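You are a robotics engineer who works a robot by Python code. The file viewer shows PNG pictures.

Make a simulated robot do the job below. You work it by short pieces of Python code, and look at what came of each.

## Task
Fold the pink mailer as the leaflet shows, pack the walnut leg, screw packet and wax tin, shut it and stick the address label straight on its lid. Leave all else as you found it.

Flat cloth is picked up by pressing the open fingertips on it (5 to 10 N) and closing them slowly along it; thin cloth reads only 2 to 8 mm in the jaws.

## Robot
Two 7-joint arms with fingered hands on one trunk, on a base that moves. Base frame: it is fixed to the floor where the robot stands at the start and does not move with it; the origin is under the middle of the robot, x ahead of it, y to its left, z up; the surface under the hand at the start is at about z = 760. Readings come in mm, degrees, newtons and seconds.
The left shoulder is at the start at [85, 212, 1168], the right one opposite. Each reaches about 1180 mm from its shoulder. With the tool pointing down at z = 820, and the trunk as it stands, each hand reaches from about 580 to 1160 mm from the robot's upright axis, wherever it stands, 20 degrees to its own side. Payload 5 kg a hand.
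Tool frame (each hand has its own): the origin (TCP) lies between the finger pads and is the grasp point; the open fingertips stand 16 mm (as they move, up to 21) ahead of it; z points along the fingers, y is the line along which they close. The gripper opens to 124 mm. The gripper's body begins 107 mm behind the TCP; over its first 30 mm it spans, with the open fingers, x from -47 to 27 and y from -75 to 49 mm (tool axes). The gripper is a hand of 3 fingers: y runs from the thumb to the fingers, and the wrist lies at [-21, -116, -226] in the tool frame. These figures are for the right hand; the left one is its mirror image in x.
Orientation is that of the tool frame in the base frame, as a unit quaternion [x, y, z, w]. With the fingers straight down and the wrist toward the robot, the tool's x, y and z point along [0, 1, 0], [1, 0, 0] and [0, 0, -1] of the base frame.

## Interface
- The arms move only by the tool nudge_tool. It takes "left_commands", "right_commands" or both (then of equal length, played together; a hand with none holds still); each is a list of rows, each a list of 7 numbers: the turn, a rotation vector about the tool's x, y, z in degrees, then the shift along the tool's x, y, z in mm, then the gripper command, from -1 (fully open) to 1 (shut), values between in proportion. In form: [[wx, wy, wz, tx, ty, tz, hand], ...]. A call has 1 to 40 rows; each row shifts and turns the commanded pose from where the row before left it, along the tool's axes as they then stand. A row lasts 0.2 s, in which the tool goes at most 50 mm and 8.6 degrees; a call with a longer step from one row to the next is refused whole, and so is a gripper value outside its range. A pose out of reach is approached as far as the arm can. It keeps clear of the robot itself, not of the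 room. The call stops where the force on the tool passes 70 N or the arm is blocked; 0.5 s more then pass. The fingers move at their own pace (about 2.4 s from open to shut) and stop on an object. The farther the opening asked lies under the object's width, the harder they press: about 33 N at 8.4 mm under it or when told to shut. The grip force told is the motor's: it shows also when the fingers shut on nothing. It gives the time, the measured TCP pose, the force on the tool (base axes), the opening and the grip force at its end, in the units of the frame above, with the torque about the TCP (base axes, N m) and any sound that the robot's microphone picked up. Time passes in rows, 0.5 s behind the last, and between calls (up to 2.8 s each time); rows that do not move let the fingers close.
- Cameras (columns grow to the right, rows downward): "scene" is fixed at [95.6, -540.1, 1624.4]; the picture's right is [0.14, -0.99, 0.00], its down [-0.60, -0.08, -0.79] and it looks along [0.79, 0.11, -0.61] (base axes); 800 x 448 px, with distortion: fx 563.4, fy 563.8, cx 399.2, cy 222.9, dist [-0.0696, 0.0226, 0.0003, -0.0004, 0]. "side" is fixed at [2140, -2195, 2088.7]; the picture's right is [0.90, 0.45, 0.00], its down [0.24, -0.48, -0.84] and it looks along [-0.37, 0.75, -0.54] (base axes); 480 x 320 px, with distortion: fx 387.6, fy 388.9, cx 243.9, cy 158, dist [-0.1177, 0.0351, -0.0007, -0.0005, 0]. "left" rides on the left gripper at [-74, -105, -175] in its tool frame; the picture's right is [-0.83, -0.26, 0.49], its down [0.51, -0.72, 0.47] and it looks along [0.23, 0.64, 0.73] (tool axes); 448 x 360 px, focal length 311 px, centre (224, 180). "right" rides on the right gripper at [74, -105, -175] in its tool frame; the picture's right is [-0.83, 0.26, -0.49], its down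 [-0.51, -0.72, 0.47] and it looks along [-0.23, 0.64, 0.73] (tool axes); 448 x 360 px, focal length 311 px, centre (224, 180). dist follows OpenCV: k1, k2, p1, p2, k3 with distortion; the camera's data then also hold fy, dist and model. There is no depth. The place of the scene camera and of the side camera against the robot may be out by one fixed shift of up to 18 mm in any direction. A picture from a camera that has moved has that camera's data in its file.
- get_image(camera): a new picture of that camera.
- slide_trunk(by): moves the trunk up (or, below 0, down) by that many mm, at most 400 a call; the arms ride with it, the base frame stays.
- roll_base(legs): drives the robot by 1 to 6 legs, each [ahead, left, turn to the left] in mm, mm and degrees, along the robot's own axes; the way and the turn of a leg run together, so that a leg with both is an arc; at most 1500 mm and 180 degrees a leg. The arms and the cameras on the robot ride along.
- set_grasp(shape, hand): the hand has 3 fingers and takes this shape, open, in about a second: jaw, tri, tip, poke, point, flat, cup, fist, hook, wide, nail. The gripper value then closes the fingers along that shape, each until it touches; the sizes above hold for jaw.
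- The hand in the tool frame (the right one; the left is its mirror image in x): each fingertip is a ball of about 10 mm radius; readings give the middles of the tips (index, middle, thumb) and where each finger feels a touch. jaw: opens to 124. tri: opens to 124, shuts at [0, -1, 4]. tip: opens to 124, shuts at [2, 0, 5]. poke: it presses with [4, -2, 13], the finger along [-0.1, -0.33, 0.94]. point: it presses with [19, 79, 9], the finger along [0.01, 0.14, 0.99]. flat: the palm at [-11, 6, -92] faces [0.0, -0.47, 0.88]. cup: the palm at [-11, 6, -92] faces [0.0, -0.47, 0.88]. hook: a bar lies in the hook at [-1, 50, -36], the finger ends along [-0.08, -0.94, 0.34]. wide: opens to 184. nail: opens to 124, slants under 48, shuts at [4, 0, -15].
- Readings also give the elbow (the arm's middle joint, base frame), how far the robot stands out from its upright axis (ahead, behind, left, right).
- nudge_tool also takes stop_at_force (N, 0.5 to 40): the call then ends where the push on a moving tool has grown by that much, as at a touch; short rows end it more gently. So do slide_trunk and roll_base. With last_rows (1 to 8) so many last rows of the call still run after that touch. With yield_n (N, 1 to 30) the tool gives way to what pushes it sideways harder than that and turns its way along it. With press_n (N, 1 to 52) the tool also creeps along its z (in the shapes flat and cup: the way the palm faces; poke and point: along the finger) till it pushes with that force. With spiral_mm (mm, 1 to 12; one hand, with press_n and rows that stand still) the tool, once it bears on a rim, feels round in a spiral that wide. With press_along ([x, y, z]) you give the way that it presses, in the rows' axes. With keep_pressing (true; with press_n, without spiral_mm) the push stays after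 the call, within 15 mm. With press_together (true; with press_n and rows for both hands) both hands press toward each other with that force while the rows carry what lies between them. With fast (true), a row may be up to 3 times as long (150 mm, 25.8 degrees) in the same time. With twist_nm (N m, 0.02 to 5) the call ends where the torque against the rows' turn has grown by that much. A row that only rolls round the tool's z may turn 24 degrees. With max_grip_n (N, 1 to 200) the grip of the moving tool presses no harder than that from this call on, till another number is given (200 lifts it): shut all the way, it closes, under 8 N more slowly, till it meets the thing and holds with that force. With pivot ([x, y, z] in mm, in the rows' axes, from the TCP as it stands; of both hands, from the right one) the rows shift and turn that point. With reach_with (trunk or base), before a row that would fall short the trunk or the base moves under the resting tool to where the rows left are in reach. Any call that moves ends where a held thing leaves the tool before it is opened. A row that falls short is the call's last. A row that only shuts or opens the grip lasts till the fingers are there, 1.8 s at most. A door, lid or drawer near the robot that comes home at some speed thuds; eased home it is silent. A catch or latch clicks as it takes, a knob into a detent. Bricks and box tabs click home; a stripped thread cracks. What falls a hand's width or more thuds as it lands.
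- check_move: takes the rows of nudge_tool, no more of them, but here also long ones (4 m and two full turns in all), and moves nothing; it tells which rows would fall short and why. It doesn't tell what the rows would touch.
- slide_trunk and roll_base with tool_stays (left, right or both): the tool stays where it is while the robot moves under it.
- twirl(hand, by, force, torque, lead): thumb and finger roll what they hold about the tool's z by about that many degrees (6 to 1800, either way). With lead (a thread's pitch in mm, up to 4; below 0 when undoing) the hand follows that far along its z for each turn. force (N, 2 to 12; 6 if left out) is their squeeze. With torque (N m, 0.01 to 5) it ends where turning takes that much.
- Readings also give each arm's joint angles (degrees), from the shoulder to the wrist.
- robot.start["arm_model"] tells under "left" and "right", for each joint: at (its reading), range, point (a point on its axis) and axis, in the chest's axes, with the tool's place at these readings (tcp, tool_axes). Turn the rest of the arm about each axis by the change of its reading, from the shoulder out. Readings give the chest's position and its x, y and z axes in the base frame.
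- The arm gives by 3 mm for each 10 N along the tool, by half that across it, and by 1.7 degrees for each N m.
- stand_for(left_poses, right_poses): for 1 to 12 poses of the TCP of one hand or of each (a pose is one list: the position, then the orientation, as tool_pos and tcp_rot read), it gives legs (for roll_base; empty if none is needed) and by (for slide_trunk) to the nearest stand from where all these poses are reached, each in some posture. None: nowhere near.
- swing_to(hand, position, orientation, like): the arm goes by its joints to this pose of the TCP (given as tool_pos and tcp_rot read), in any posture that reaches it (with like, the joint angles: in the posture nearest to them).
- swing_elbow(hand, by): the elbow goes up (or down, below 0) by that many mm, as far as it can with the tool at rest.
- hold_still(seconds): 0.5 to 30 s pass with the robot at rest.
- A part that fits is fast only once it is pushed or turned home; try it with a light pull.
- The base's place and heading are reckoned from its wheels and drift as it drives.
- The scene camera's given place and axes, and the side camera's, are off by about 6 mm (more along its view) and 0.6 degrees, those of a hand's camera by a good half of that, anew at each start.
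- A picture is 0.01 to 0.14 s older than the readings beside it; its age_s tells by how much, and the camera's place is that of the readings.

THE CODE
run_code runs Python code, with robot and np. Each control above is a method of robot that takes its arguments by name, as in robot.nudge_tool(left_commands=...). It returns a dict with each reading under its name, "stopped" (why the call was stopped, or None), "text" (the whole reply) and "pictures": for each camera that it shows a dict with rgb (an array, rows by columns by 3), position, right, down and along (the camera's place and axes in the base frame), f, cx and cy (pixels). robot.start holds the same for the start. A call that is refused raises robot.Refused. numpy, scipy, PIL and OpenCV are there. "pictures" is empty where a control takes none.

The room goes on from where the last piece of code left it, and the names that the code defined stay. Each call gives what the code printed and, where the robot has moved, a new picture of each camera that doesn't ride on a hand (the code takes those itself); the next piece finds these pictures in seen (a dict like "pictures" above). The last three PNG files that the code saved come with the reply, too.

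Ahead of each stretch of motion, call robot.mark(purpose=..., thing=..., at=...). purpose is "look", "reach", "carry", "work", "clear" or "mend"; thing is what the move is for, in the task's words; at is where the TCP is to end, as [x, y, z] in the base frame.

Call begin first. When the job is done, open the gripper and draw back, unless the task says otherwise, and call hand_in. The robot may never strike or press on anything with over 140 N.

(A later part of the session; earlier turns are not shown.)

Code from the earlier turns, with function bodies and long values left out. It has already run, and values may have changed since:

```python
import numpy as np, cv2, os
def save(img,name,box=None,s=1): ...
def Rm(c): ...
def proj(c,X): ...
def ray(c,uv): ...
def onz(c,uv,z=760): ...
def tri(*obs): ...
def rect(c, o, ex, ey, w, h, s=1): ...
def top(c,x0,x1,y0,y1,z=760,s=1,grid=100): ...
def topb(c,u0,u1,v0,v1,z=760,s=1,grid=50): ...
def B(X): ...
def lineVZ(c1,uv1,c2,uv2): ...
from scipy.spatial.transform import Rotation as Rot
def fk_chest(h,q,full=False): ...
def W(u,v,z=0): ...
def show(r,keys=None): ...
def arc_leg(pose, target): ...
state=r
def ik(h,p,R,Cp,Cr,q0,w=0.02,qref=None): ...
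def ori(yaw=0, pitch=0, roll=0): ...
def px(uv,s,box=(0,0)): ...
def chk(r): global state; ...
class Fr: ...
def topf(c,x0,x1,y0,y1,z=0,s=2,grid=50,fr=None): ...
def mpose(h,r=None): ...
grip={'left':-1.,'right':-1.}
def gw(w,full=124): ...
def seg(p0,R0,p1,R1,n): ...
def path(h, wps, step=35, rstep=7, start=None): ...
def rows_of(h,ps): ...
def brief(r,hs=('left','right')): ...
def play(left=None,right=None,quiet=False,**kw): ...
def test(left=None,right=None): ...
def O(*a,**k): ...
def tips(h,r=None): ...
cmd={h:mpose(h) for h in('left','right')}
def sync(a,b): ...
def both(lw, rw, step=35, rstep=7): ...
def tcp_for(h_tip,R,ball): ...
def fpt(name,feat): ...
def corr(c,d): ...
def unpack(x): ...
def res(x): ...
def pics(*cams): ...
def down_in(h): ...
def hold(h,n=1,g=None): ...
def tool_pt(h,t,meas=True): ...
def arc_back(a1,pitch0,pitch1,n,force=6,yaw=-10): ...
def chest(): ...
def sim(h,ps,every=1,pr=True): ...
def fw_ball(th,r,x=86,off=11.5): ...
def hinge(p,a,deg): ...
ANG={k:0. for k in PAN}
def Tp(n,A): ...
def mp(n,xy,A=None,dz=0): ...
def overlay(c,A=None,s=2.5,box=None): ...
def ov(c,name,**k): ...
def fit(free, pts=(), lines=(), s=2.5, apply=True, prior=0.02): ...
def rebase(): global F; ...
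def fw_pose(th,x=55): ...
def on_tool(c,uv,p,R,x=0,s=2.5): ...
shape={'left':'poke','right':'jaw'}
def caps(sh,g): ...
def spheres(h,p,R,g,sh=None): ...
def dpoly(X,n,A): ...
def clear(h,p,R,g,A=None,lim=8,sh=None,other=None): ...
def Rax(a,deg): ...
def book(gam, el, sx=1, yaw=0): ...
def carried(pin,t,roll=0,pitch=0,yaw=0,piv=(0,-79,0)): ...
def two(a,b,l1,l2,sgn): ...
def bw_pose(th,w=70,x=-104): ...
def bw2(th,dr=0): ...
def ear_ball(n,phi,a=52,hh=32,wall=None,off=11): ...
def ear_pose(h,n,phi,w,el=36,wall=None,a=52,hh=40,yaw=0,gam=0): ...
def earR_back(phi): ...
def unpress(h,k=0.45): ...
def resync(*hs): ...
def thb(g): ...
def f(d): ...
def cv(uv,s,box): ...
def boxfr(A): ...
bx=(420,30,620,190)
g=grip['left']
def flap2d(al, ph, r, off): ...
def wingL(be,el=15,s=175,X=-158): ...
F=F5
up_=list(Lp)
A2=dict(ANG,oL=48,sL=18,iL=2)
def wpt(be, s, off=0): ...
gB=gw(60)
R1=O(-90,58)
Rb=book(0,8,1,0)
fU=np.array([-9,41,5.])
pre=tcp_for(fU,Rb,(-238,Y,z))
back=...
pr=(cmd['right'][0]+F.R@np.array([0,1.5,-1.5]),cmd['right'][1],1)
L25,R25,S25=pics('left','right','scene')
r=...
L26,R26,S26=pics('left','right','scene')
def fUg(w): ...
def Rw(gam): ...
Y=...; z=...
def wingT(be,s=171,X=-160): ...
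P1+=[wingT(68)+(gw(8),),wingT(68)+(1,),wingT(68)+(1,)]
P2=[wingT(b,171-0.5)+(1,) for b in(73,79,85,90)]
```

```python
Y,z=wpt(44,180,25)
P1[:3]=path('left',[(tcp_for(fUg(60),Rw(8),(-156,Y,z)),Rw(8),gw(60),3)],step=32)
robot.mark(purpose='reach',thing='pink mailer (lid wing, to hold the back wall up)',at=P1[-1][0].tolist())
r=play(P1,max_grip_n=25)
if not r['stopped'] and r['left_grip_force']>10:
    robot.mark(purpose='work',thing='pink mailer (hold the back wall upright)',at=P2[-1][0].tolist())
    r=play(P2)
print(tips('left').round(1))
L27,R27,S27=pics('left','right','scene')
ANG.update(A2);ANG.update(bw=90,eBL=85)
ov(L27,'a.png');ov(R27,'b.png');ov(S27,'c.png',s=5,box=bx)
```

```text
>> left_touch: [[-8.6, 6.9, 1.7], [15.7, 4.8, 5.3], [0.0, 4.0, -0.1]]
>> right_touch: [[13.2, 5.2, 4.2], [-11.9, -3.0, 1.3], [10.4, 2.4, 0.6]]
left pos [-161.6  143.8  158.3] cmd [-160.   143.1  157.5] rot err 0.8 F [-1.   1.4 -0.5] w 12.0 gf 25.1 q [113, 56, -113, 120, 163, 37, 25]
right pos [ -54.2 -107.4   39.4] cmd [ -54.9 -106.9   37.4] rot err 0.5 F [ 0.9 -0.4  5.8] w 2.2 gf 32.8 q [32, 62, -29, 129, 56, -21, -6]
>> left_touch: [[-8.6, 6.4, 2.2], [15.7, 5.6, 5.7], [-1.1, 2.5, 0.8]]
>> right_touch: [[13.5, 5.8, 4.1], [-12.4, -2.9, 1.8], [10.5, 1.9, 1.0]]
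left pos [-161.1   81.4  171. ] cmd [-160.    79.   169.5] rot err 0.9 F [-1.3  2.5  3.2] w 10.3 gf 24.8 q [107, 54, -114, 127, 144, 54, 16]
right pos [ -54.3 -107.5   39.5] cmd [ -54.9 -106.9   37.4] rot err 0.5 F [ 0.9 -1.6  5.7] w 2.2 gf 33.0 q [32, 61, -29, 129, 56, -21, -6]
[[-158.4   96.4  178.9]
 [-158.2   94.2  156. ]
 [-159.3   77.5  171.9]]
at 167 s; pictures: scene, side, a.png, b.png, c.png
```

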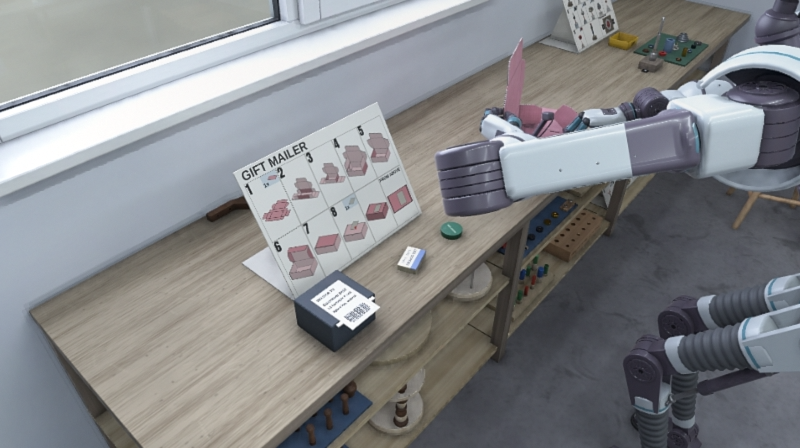

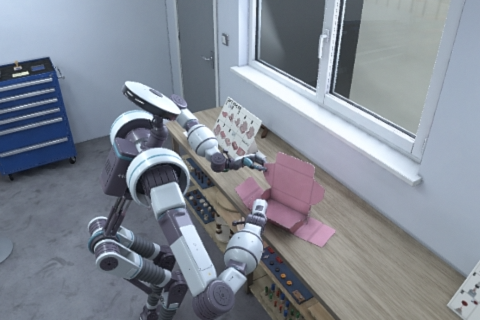

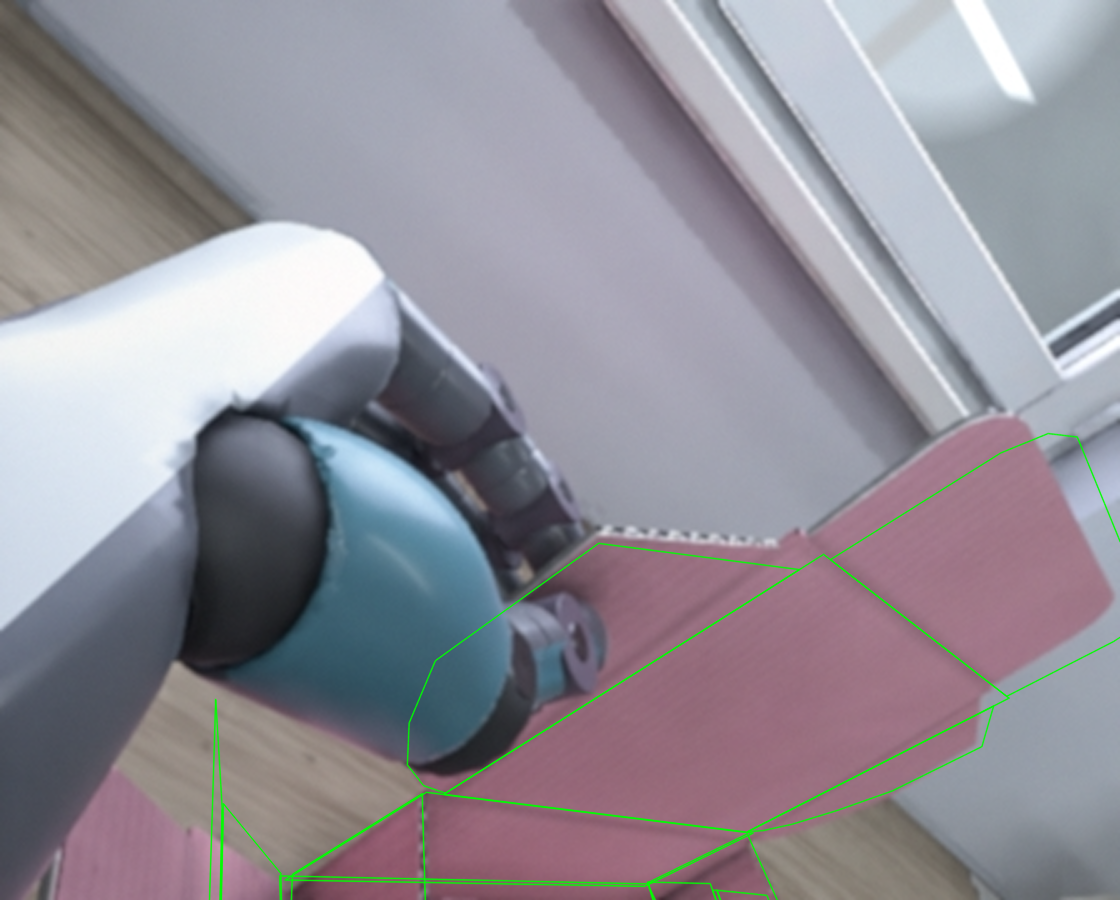

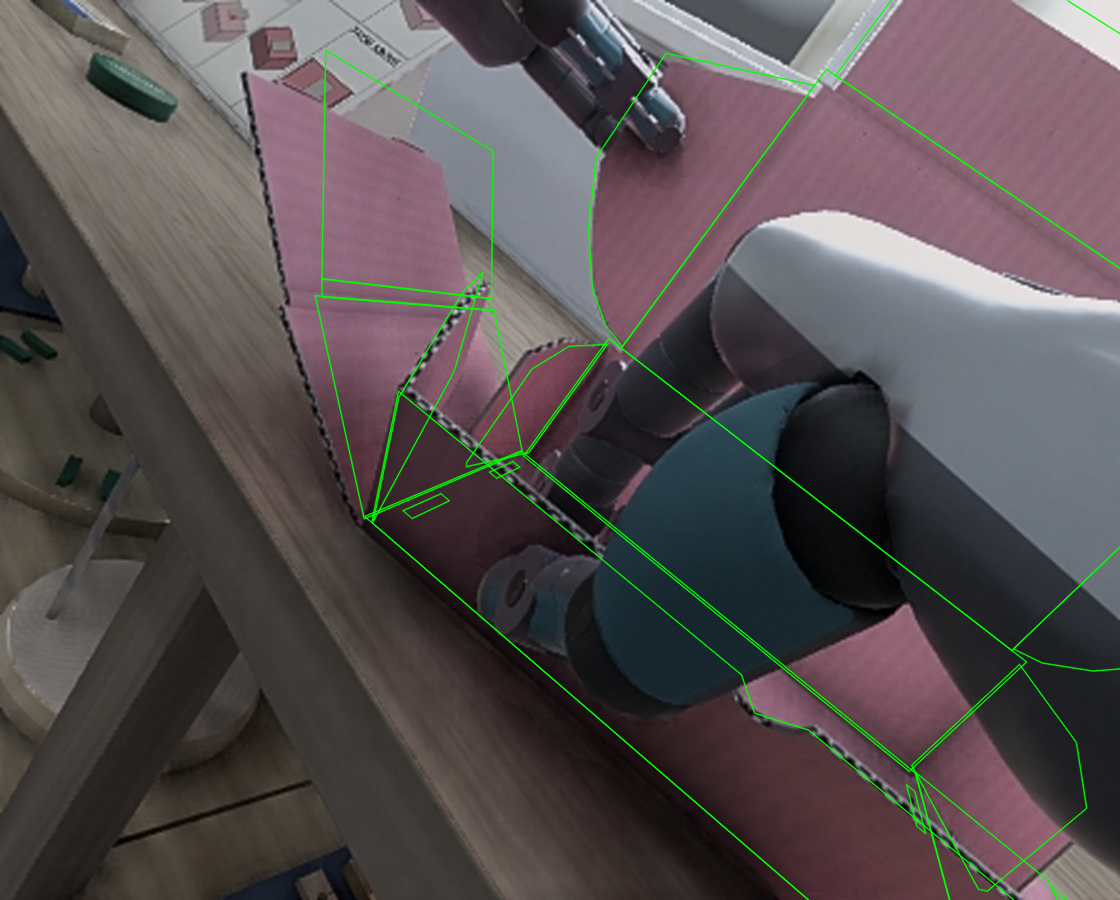

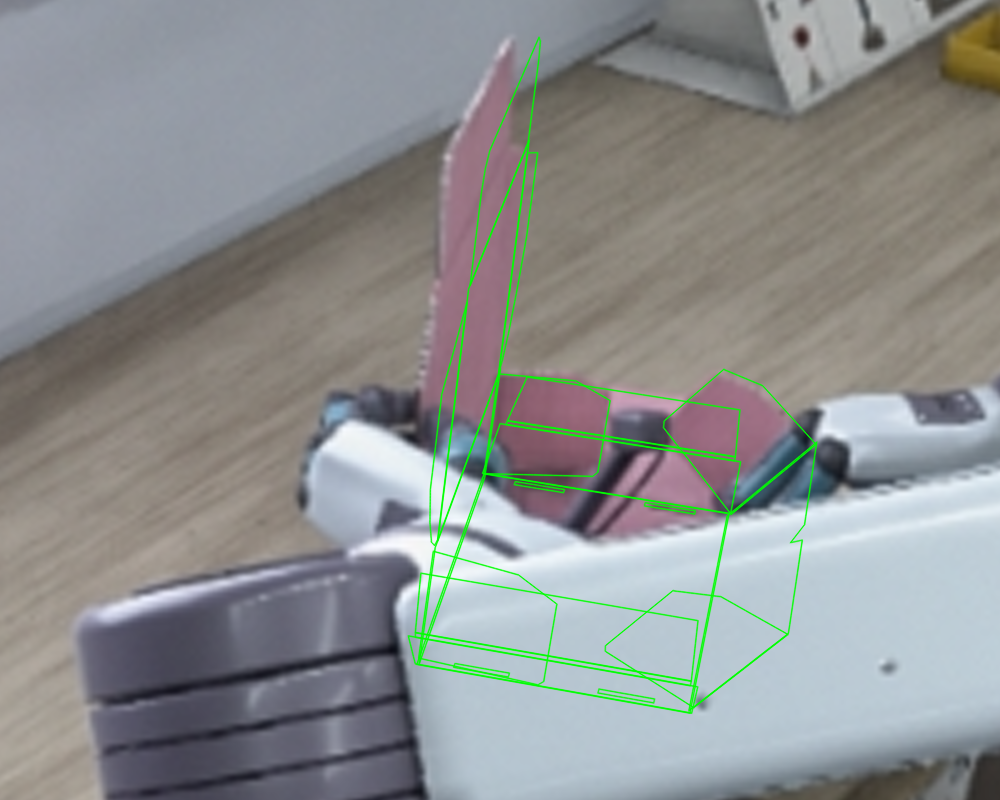

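```python
ANG.update(bw=88.5,lid=-4,oL=32,eBL=75)
p0,R0=F.l(cmd['right'][0]),F.R.T@cmd['right'][1]
hg=np.array([0,-79,-1.])
Pa=[]
for t in np.linspace(0,1,6)[1:]:
    Pa.append((F.w(hg+Rax((1,0,0),-33*t)@(p0-hg)+[0,0,0.5*t]),F.R@Rax((1,0,0),-27*t)@R0,1))
pe=F.l(Pa[-1][0]);Re=Pa[-1][1];print(pe,(F.R.T@Re).round(2))
Pb=[(F.w(pe+[0,-2,1]),Re,gw(16)),(F.w(pe+[0,-6,2]),Re,gw(30)),(F.w(pe+[0,-10,4]),Re,gw(42))]
Rs=book(0,20,-1)
def mix(Ra,Rb_,t): return Ra@Rot.from_rotvec(t*Rot.from_matrix(Ra.T@Rb_).as_rotvec()).as_matrix()
Pb+=path('right',[(F.w(pe+[2,-20,62]),Re,gw(50)),(F.w([40,-85,122]),mix(Re,Rs,0.25),-1),(F.w([185,-35,112]),mix(Re,Rs,0.7),-1),(F.w([205,-4,45]),Rs,-1)],step=36,rstep=7.5,start=Pb[-1])
A3=dict(ANG,fw=72)
for i,a in enumerate(Pb): print(i,F.l(a[0]).round(),clear('right',*a,A3,lim=12,other=('left',)+cmd['left']+(1,)))
test(None,Pa+Pb);o=sim('right',Pa+Pb,4)
```

```text
[-54.91041505 -81.45701202  46.88235271] [[-0.92 -0.33 -0.19]
 [-0.34  0.94  0.04]
 [ 0.16  0.1  -0.98]]
0 [-55. -83.  48.] {'thumb/fw': -12}
1 [-55. -87.  49.] {'thumb/fw': -2}
2 [-55. -91.  51.] {'thumb/fw': 7}
3 [-54. -96.  80.] {}
4 [ -53. -101.  109.] {}
5 [-22. -96. 113.] {}
6 [  9. -90. 118.] {}
7 [ 40. -85. 122.] {}
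8 [ 69. -75. 120.] {}
9 [ 98. -65. 118.] {}
10 [127. -55. 116.] {}
11 [156. -45. 114.] {}
12 [185. -35. 112.] {}
13 [192. -25.  90.] {}
14 [198. -14.  67.] {}
15 [205.  -4.  45.] {}
check(21 rows): every row is in reach
right fingertips at the last pose, as now bent (base frame): [[1829.0, -782.0, 815.0], [1839.0, -792.0, 793.0], [1829.0, -799.0, 819.0]]
0 [36, 60, -30, 129, 57, -30, -2] 0.0 elbow [178.0, -703.0, 189.0] wrist [46.0, -281.0, 191.0]
4 [54, 53, -37, 124, 64, -59, 5] 0.0 elbow [188.0, -604.0, 174.0] wrist [46.0, -192.0, 253.0]
8 [55, 55, -35, 127, 66, -61, 7] 0.0 elbow [199.0, -612.0, 192.0] wrist [47.0, -207.0, 286.0]
12 [55, 58, -26, 113, 92, -62, -3] 0.0 elbow [210.0, -623.0, 214.0] wrist [184.0, -190.0, 304.0]
16 [61, 50, -23, 85, 110, -74, -12] 0.0 elbow [198.0, -563.0, 187.0] wrist [348.0, -150.0, 243.0]
20 [67, 39, -23, 55, 119, -83, -14] 0.0 elbow [164.0, -474.0, 157.0] wrist [424.0, -120.0, 102.0]
at 167 s; pictures: scene, side
```

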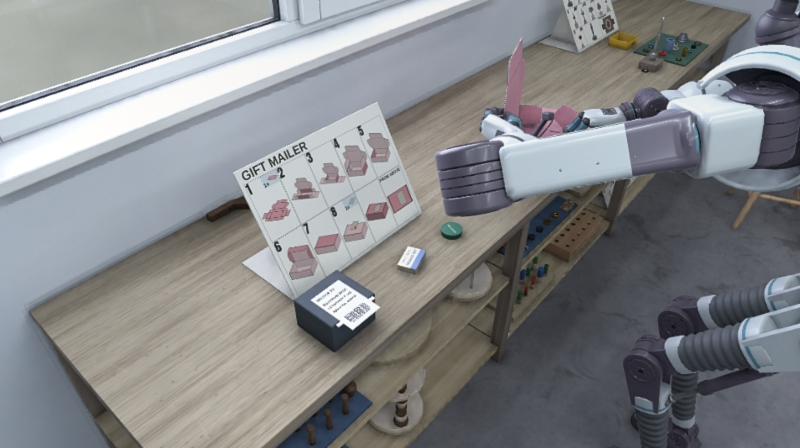

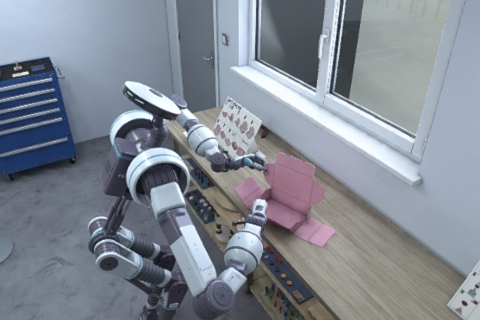

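```python
robot.mark(purpose='work',thing='pink mailer (front wall upright)',at=Pa[-1][0].tolist())
r=play(None,Pa)
L28,R28=pics('left','right')
if not r['stopped']:
    robot.mark(purpose='reach',thing='pink mailer (hold front and back walls together)',at=Pb[-1][0].tolist())
    r=play(None,Pb)
    if not r['stopped']:
        r=chk(robot.set_grasp(shape='wide',hand='right'));shape['right']='wide';grip['right']=-1
        brief(r);print(r['right_fingertips'],tips('right').round(1))
L29,R29,S29=pics('left','right','scene')
ANG.update(fw=72)
ov(R28,'a.png',A=dict(ANG,fw=87));ov(R29,'b.png');ov(L29,'c.png')
```

```text
>> left_touch: [[-8.1, 7.3, 2.2], [13.7, 5.2, 6.3], [-0.9, 2.8, 1.1]]
>> right_touch: [[12.7, 5.8, 3.5], [-11.9, -3.9, 1.5], [10.0, 2.1, 2.0]]
left pos [-161.    81.4  170.9] cmd [-160.    79.   169.5] rot err 0.5 F [-1.   1.4  2.1] w 8.9 gf 25.2 q [107, 54, -114, 127, 144, 54, 17]
right pos [-54.  -81.7  47. ] cmd [-54.9 -81.5  46.9] rot err 0.4 F [ 1.2 -2.3  0.8] w 1.9 gf 33.1 q [54, 53, -36, 124, 64, -60, 5]
>> left_touch: [[-11.1, 9.3, 3.3], [12.1, 2.6, 4.9], [0.1, 2.6, 2.0]]
left pos [-161.    80.6  169.7] cmd [-160.    79.   169.5] rot err 0.3 F [-0.2  0.6 -0.5] w 6.5 gf 24.9 q [107, 54, -114, 127, 144, 54, 17]
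right pos [204.8  -4.3  46.5] cmd [205.  -4.  45.] rot err 0.3 F [ 0.4  0.6 -0.5] w 117.3 gf 0.1 q [67, 39, -24, 55, 119, -83, -15]
>> left_touch: [[-11.4, 9.5, 2.6], [11.8, 2.1, 5.3], [-0.1, 2.6, 1.3]]
left pos [-161.2   80.2  169.7] cmd [-160.    79.   169.5] rot err 0.3 F [-0.3 -0.1  0. ] w 6.5 gf 24.5 q [107, 54, -114, 127, 144, 54, 17]
right pos [204.7  -4.7  46.5] cmd [205.  -4.  45.] rot err 0.6 F [ 0.2 -0.3  0.1] w 183.0 gf 0.1 q [67, 39, -24, 55, 119, -83, -15]
[[9.3, 99.6, -17.7], [-16.1, 100.5, -17.7], [-0.7, -101.9, -19.5]] [[ 217.9   94.9   61.7]
 [ 226.9   95.9   37.9]
 [ 223.2 -106.6   52.5]]
at 173 s; pictures: scene, side, a.png, b.png, c.png
```

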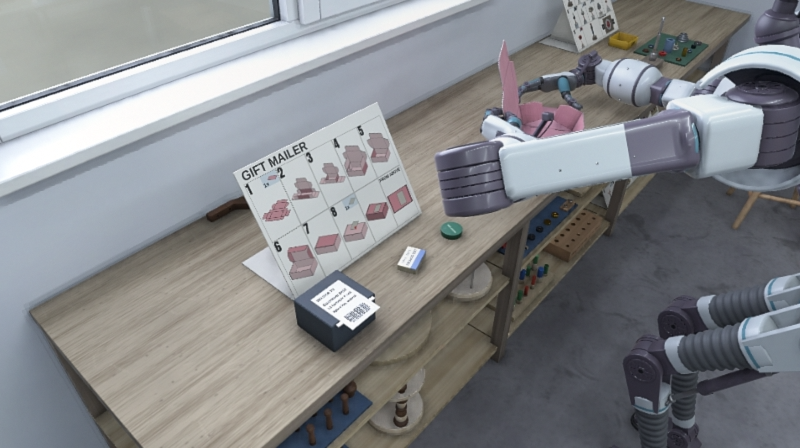

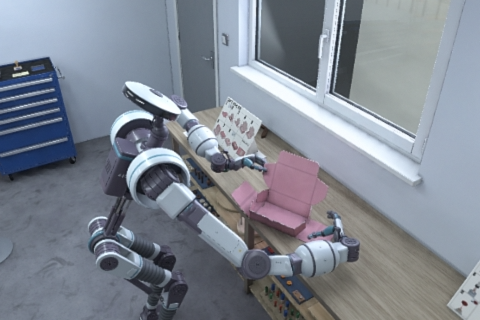

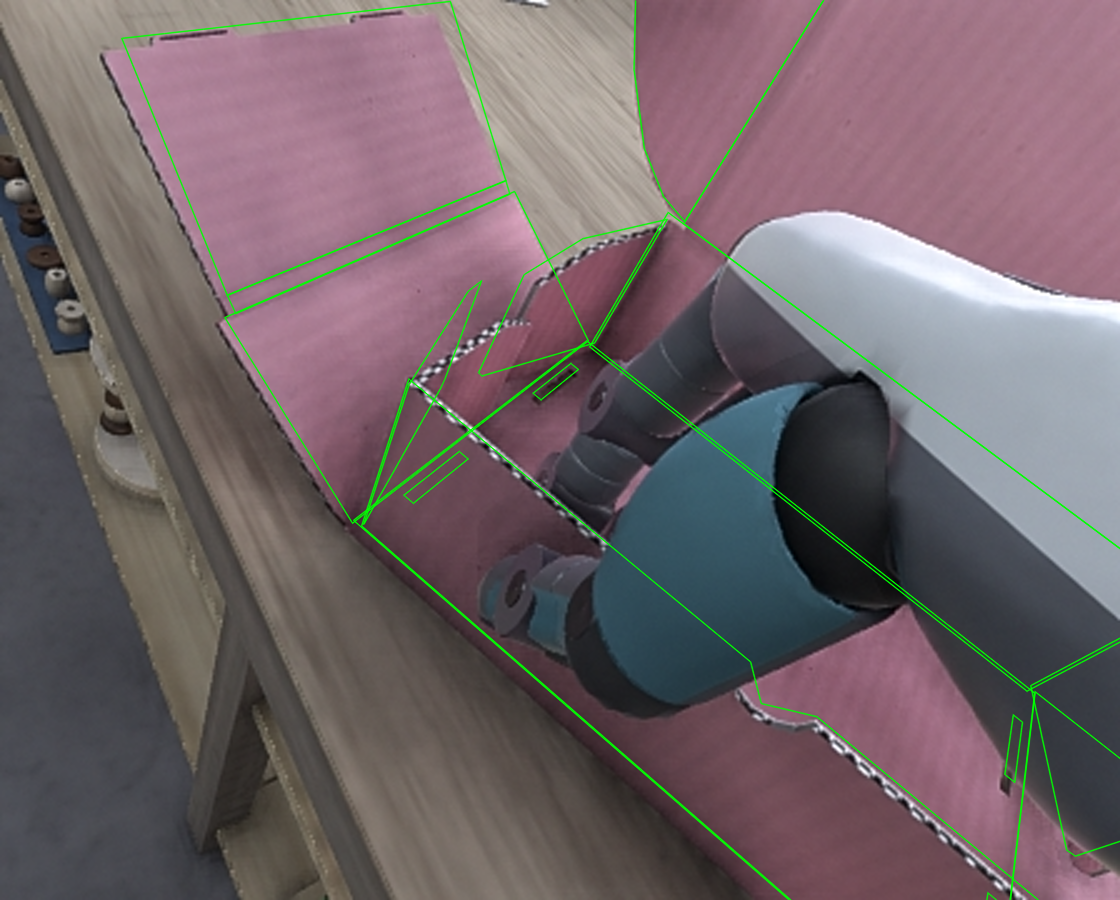

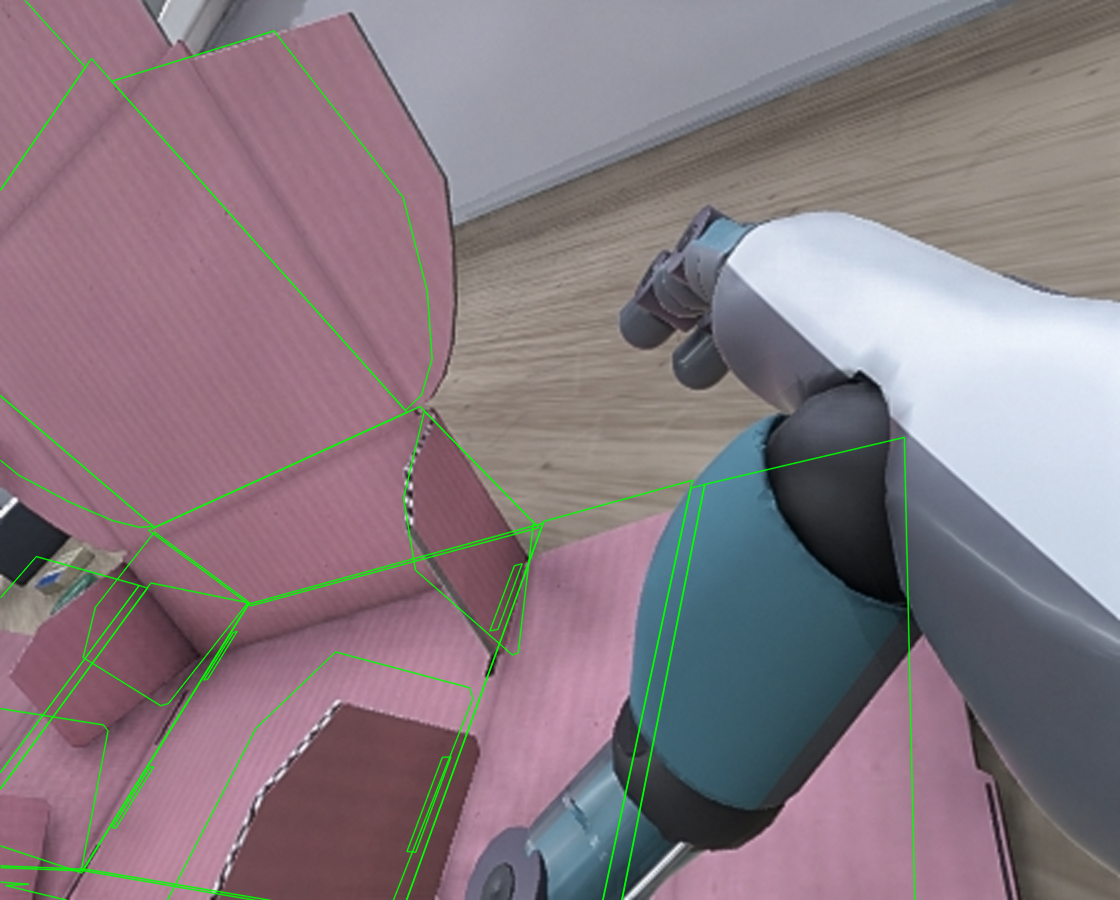

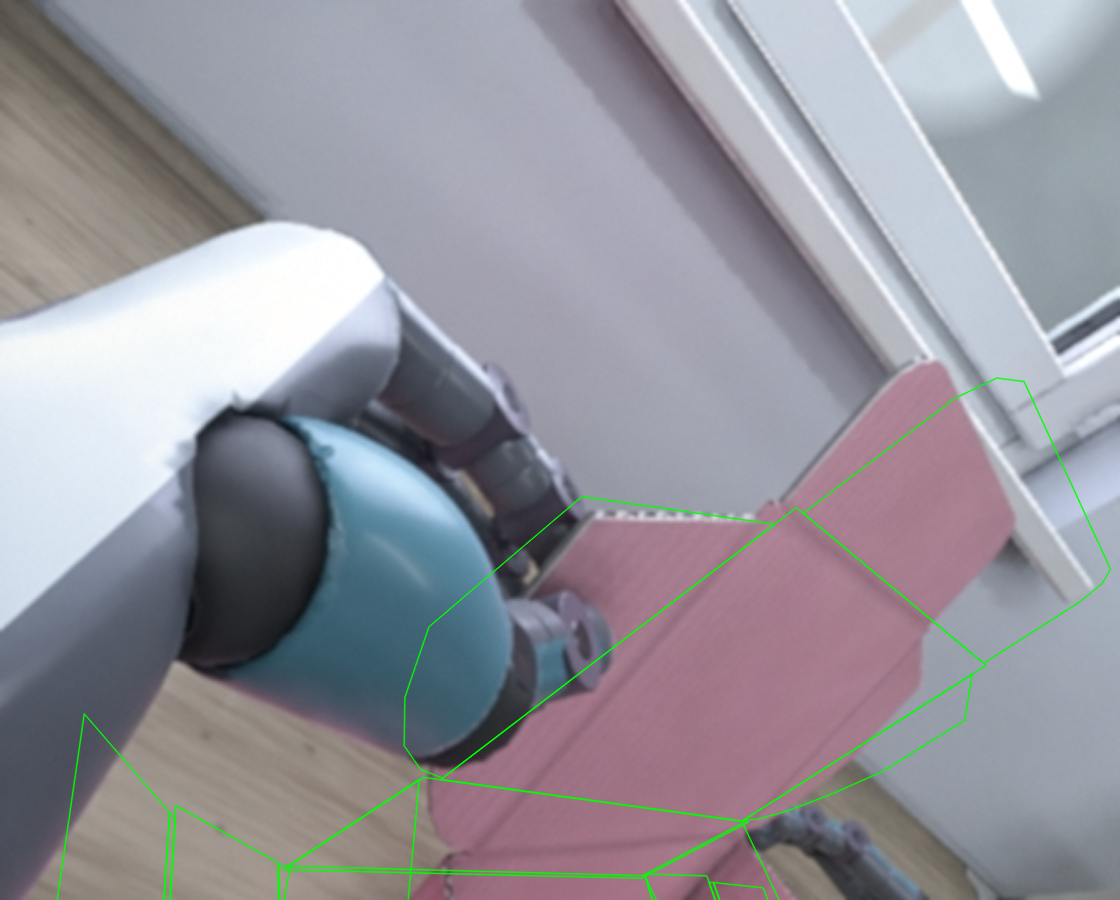

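```python
pts=[(R29,'wR',(181,278),(353,14)),(R29,'wR',(181,222),(446,180)),(R29,'lid',(115,310),(181,42)),(R29,'bw',(123,156),(432,410)),(R29,'base',(124.5,80),(528,562)),(R29,'bw',(-123,156),(122,562)),(R29,'base',(-124.5,80),(200,657)),
(R29,'eFR',(197,-136.4),(340,703)),(R29,'eFR',(173,-149.5),(260,797)),(R29,'eFR',(197,-85),(478,745)),(R29,'eBR',(197,136.4),(410,530)),(R29,'eBR',(194,82),(492,675)),(R29,'eBL',(-194,82),(78,746)),(R29,'eBL',(-197,136.4),(12,678)),(R29,'eFL',(-197,-85),(46,800)),
(L29,'wL',(-181,278),(597,517)),(L29,'lid',(-115,310),(770,502)),(L29,'lid',(115,310),(925,625)),(L29,'bw',(-123,156),(447,855)),(L29,'bw',(115,156),(742,826))]
lines=[(R29,'oR',(126,80),(202,80),(660,517)),(R29,'iR',(280.4,73),(280.4,-73),(968,705)),(R29,'iR',(280.4,73),(280.4,-73),(978,768))]
ANG.update(y=-30,yaw=4,bw=75)
fit(['x','y','z','yaw','rx','ry','fw','bw','lid','eFR','eBR','eBL','eFL'],pts,lines)
ov(R29,'b.png');ov(L29,'c.png');ov(S29,'a.png',s=5,box=bx)
print(mp('base',[(-126,-79),(126,-79),(126,79),(-126,79)]).round(1))
```

```text
{'x': 12.5, 'y': -34.9, 'z': 4.4, 'yaw': 5.8, 'rx': -0.5, 'ry': 1.5, 'fw': 73.0, 'bw': 72.4, 'lid': -0.4, 'eFR': 67.1, 'eBR': 71.4, 'eBL': 56.4, 'eFL': 76.5} res [ 0.4  1.7  0.5  0.8 -0.4  0.5 -0.9  0.1  1.3 -0.1 -1.3 -0.6  0.7  2.6
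  0.4  1.  -2.2 -0.4  0.4 -1.1 -2.7  0.4  1.2 -5.9  1.2  0.5 -1.2 -1.4
  0.5  1.2 -1.4  0.3  2.1 -2.8  2.6 -2.2  2.1 -0.8 -0.3  0.2 -1.8 -0.
  0.5]
[[-104.9 -126.1    8.3]
 [ 145.8 -100.8    1.8]
 [ 129.9   56.4    0.4]
 [-120.8   31.1    6.9]]
at 173 s; pictures: b.png, c.png, a.png
```

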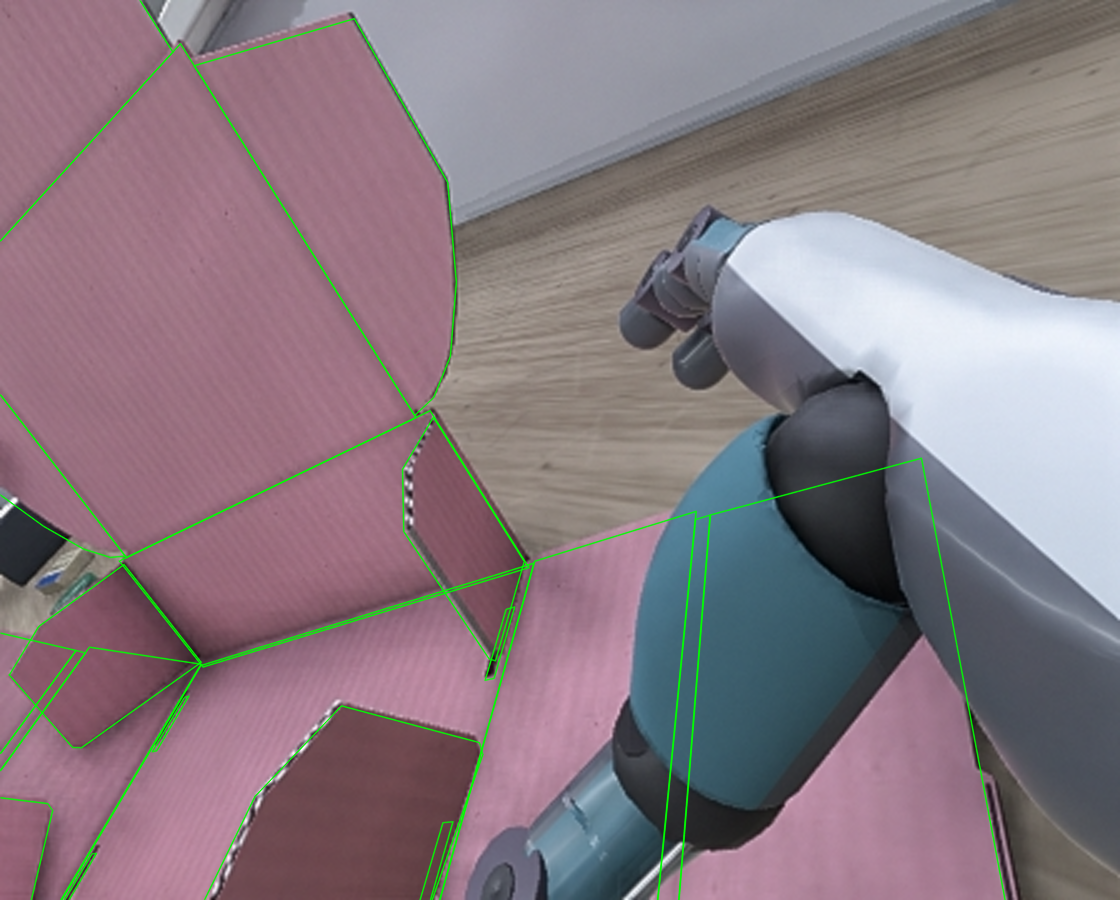

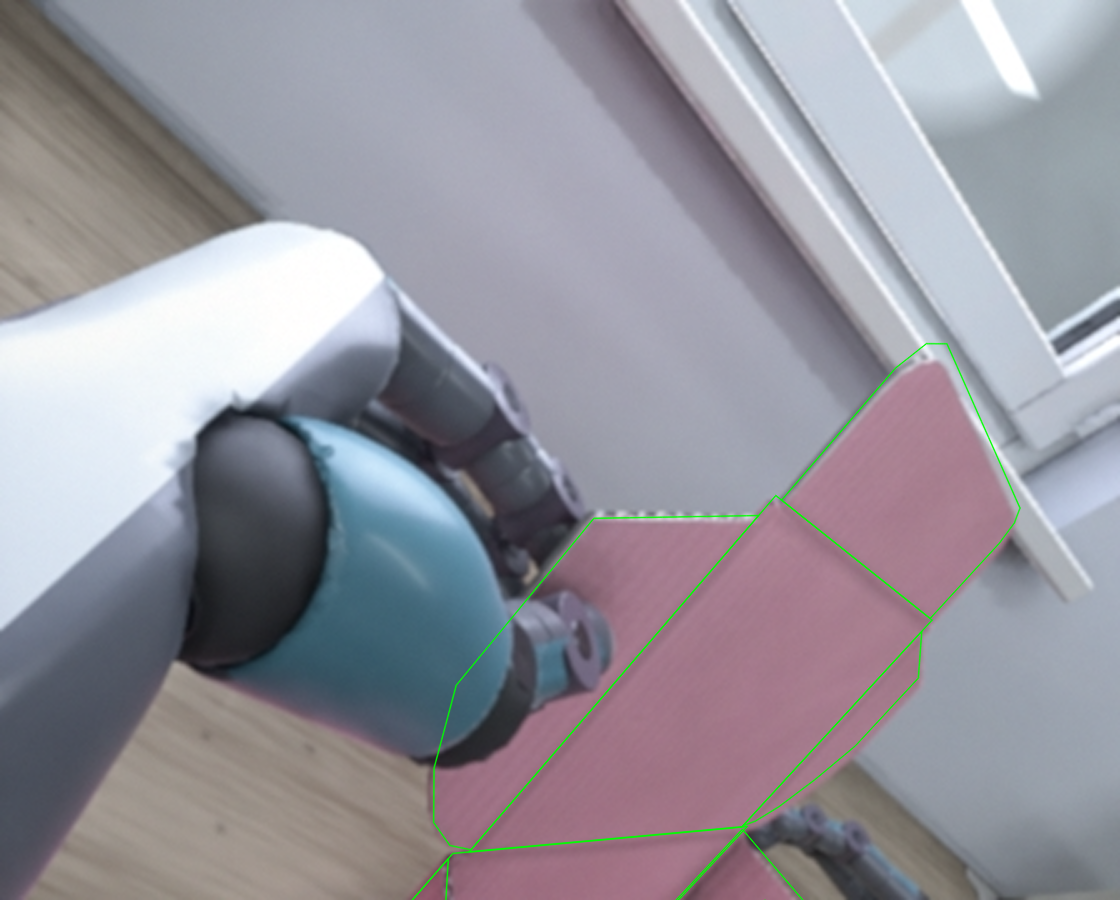

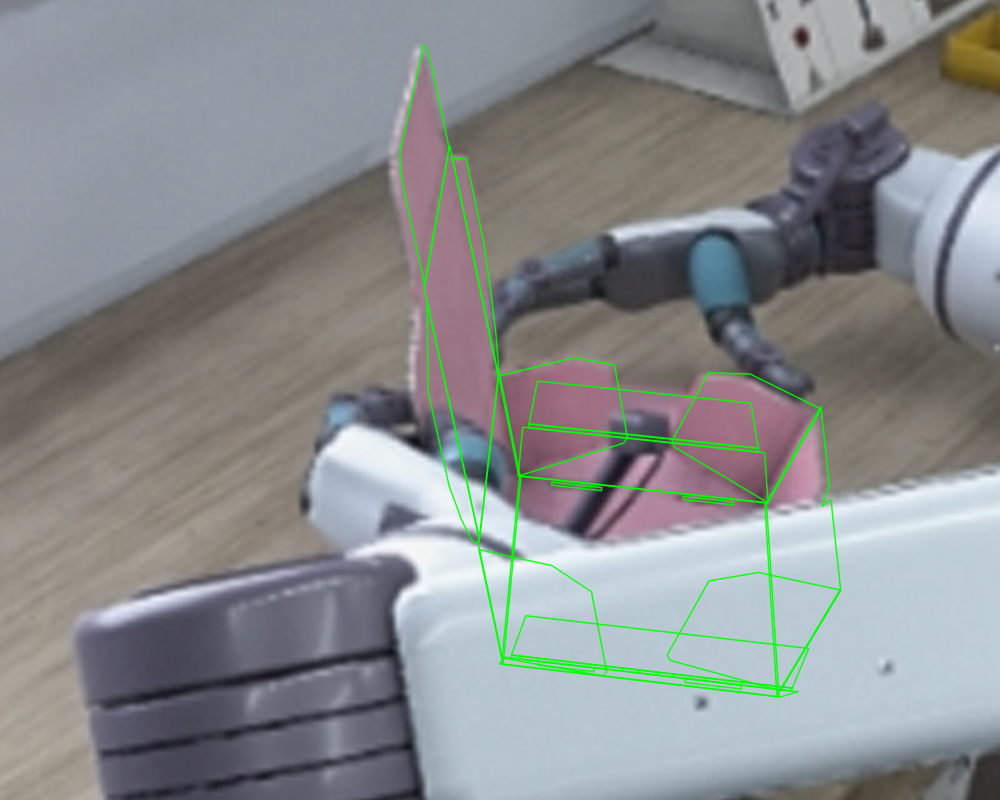

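```python
pl=F.l(cmd['left'][0]);Rl=cmd['left'][1]
P=[(F.w(pl+[0,12,0]),Rl,1),(F.w(pl+[0,26,-1]),Rl,1),(F.w(pl+[0,35,-5]),Rl,1),(F.w(pl+[0,35,-10]),Rl,1)]
s_=170
for b in(75.5,79,82,84):
    dY=s_*(np.cos(np.radians(b))-np.cos(np.radians(72.4)));dz=s_*(np.sin(np.radians(b))-np.sin(np.radians(72.4)))
    P.append((F.w(pl+[0,35+dY,-10.5+dz]),F.R@Rax((1,0,0),(b-72.4)*0.3)@F.R.T@Rl,1))
robot.mark(purpose='work',thing='pink mailer (hold the back wall upright)',at=P[-1][0].tolist())
r=play(P)
L30,R30,S30=pics('left','right','scene')
ANG.update(x=3,y=-10,z=0,rx=0,ry=0,yaw=0,bw=83)
ov(R30,'b.png');ov(L30,'c.png')
```

```text
>> left_touch: [[-11.4, 9.6, 2.6], [12.5, 1.1, 3.9], [1.4, 2.3, 2.2]]
left pos [-158.2   80.5  166.1] cmd [-160.    80.4  166. ] rot err 0.3 F [ 0.8 -0.4 -0.9] w 5.8 gf 24.5 q [106, 53, -114, 126, 141, 55, 16]
right pos [204.5  -4.8  46.5] cmd [205.  -4.  45.] rot err 0.6 F [-0.2  0.6 -0.3] w 184.1 gf 0.1 q [67, 39, -24, 55, 119, -83, -15]
at 175 s; pictures: scene, side, b.png, c.png
```

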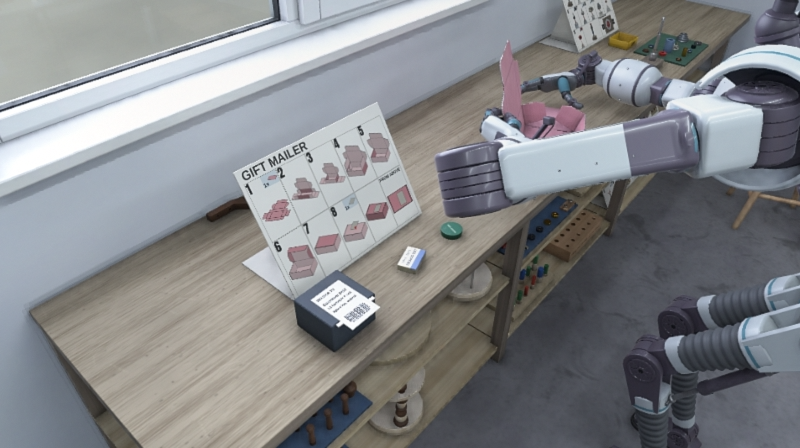

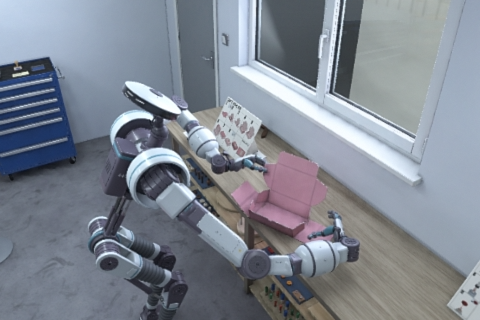

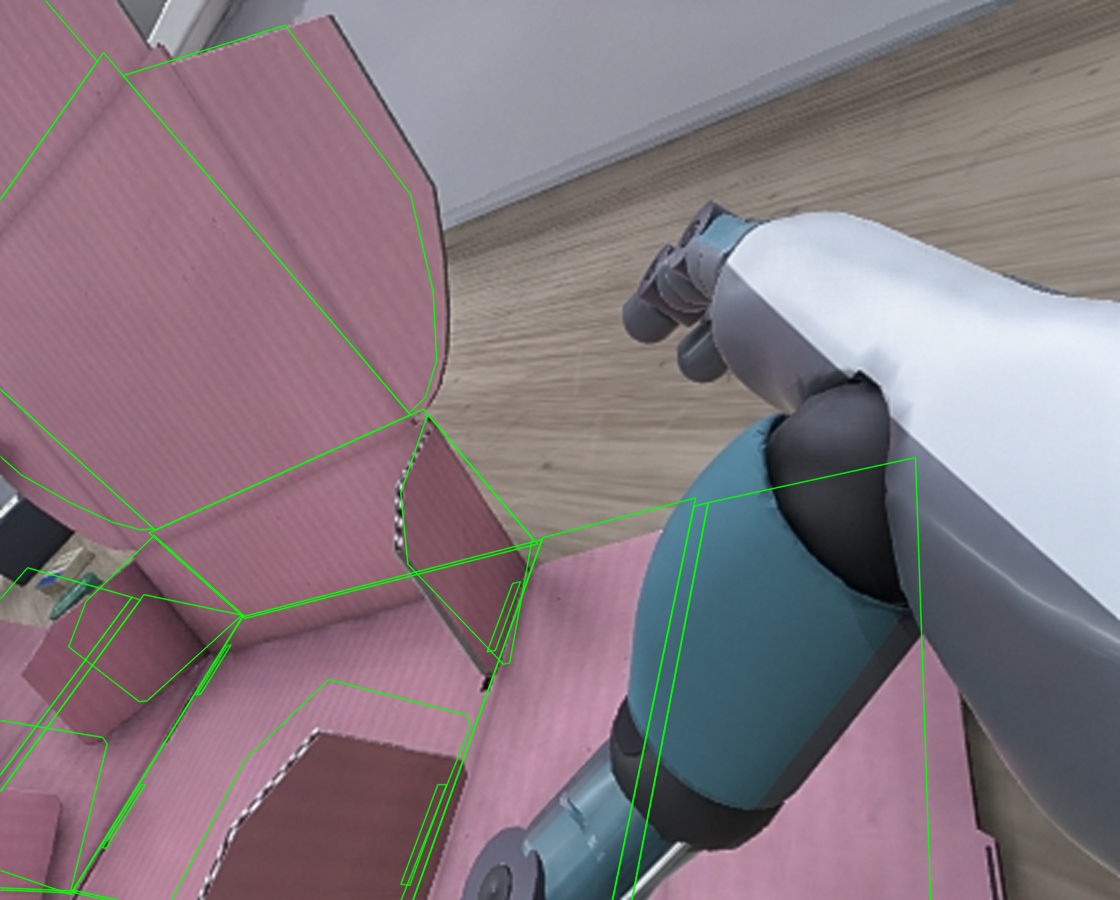

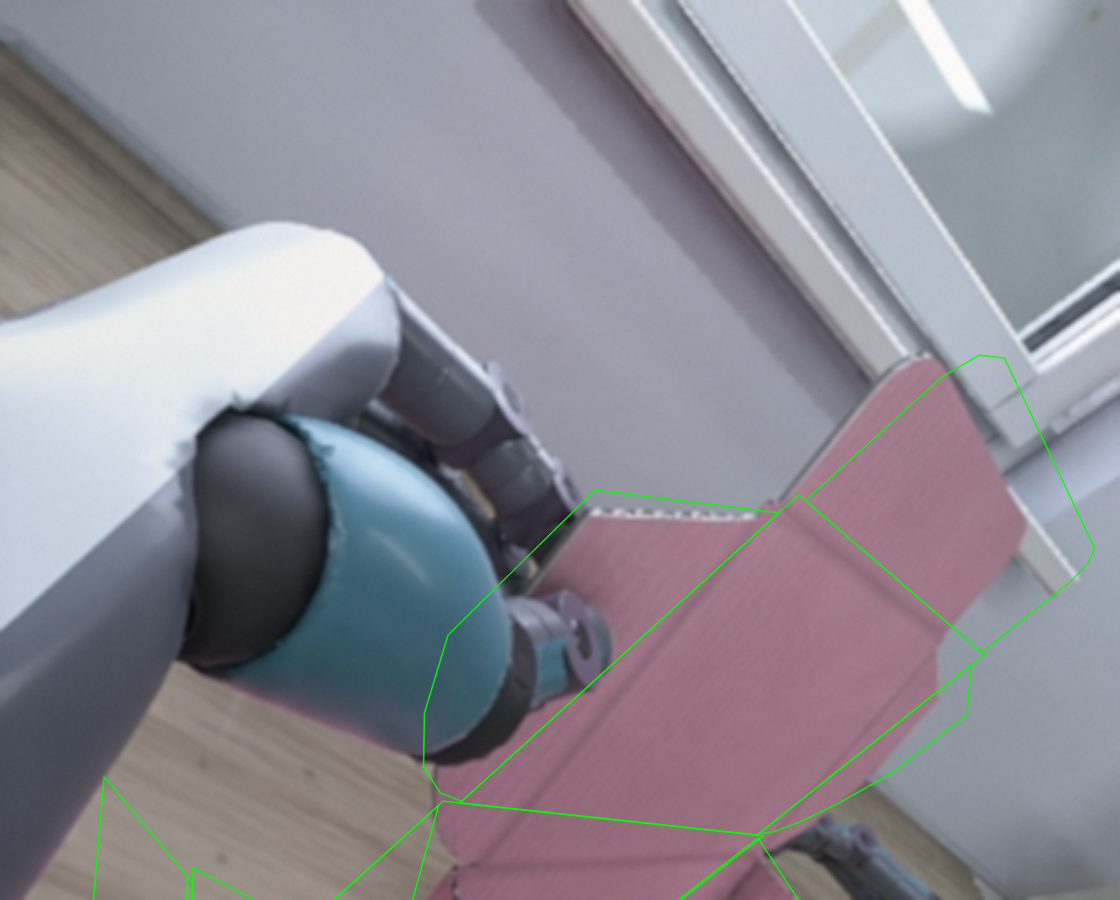

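```python
pts=[(R30,'wR',(181,278),(331,16)),(R30,'wR',(181,222),(435,188)),(R30,'lid',(115,310),(161,46)),(R30,'bw',(123,156),(429,418)),(R30,'base',(124.5,80),(527,570)),(R30,'bw',(-123,156),(135,560)),(R30,'base',(-124.5,80),(208,652)),
(R30,'eFR',(197,-136.4),(318,731)),(R30,'eFR',(173,-149.5),(233,830)),(R30,'eFR',(197,-85),(465,770)),(R30,'eBR',(197,136.4),(400,548)),(R30,'eBR',(194,82),(487,685)),(R30,'eBL',(-194,82),(92,743)),(R30,'eBL',(-197,136.4),(23,675)),(R30,'eFL',(-197,-85),(58,797)),
(L30,'wL',(-181,278),(593,513)),(L30,'lid',(-115,310),(770,502)),(L30,'lid',(115,310),(940,637)),(L30,'bw',(-123,156),(456,868)),(L30,'bw',(115,156),(760,848))]
lines=[(R30,'oR',(126,80),(202,80),(655,532)),(R30,'iR',(280.4,73),(280.4,-73),(964,700)),(R30,'iR',(280.4,73),(280.4,-73),(976,830))]
ANG.update(y=-30,yaw=4,bw=75)
fit(['x','y','z','yaw','rx','ry','fw','bw','lid','eFR','eBR','eBL','eFL'],pts,lines)
ov(R30,'b.png');ov(S30,'a.png',s=5,box=bx)
print(mp('base',[(-126,-79),(126,-79),(126,79),(-126,79)]).round(1), state['right_fingertips'])
D30,=pics('side');save(D30,'c.png',box=(220,140,380,270),s=6)
```

```text
{'x': 11.8, 'y': -36.5, 'z': 1.8, 'yaw': 3.6, 'rx': -0.1, 'ry': 0.4, 'fw': 73.1, 'bw': 72.4, 'lid': 0.7, 'eFR': 67.6, 'eBR': 70.8, 'eBL': 57.8, 'eFL': 75.6} res [ 1.2  1.5  0.2  0.3 -0.2  0.5 -1.1  0.3  1.8  0.6 -2.1 -0.   2.   3.7
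  0.4  1.4 -1.7 -0.5  0.4 -1.7 -2.6  0.1  0.9 -2.8  1.   0.7 -0.1 -0.7
  0.6  1.6 -0.6  0.5  2.3 -3.   2.7 -3.   2.4 -1.5  0.3 -0.5 -1.7 -1.2
  0.6]
[[-109.  -123.2    2.7]
 [ 142.5 -107.5    1.1]
 [ 132.6   50.2    0.9]
 [-118.9   34.5    2.6]] [[8.9, 100.8, -18.2], [-15.5, 101.9, -18.0], [0.2, -103.3, -18.8]]
at 175 s; pictures: b.png, a.png, c.png
```

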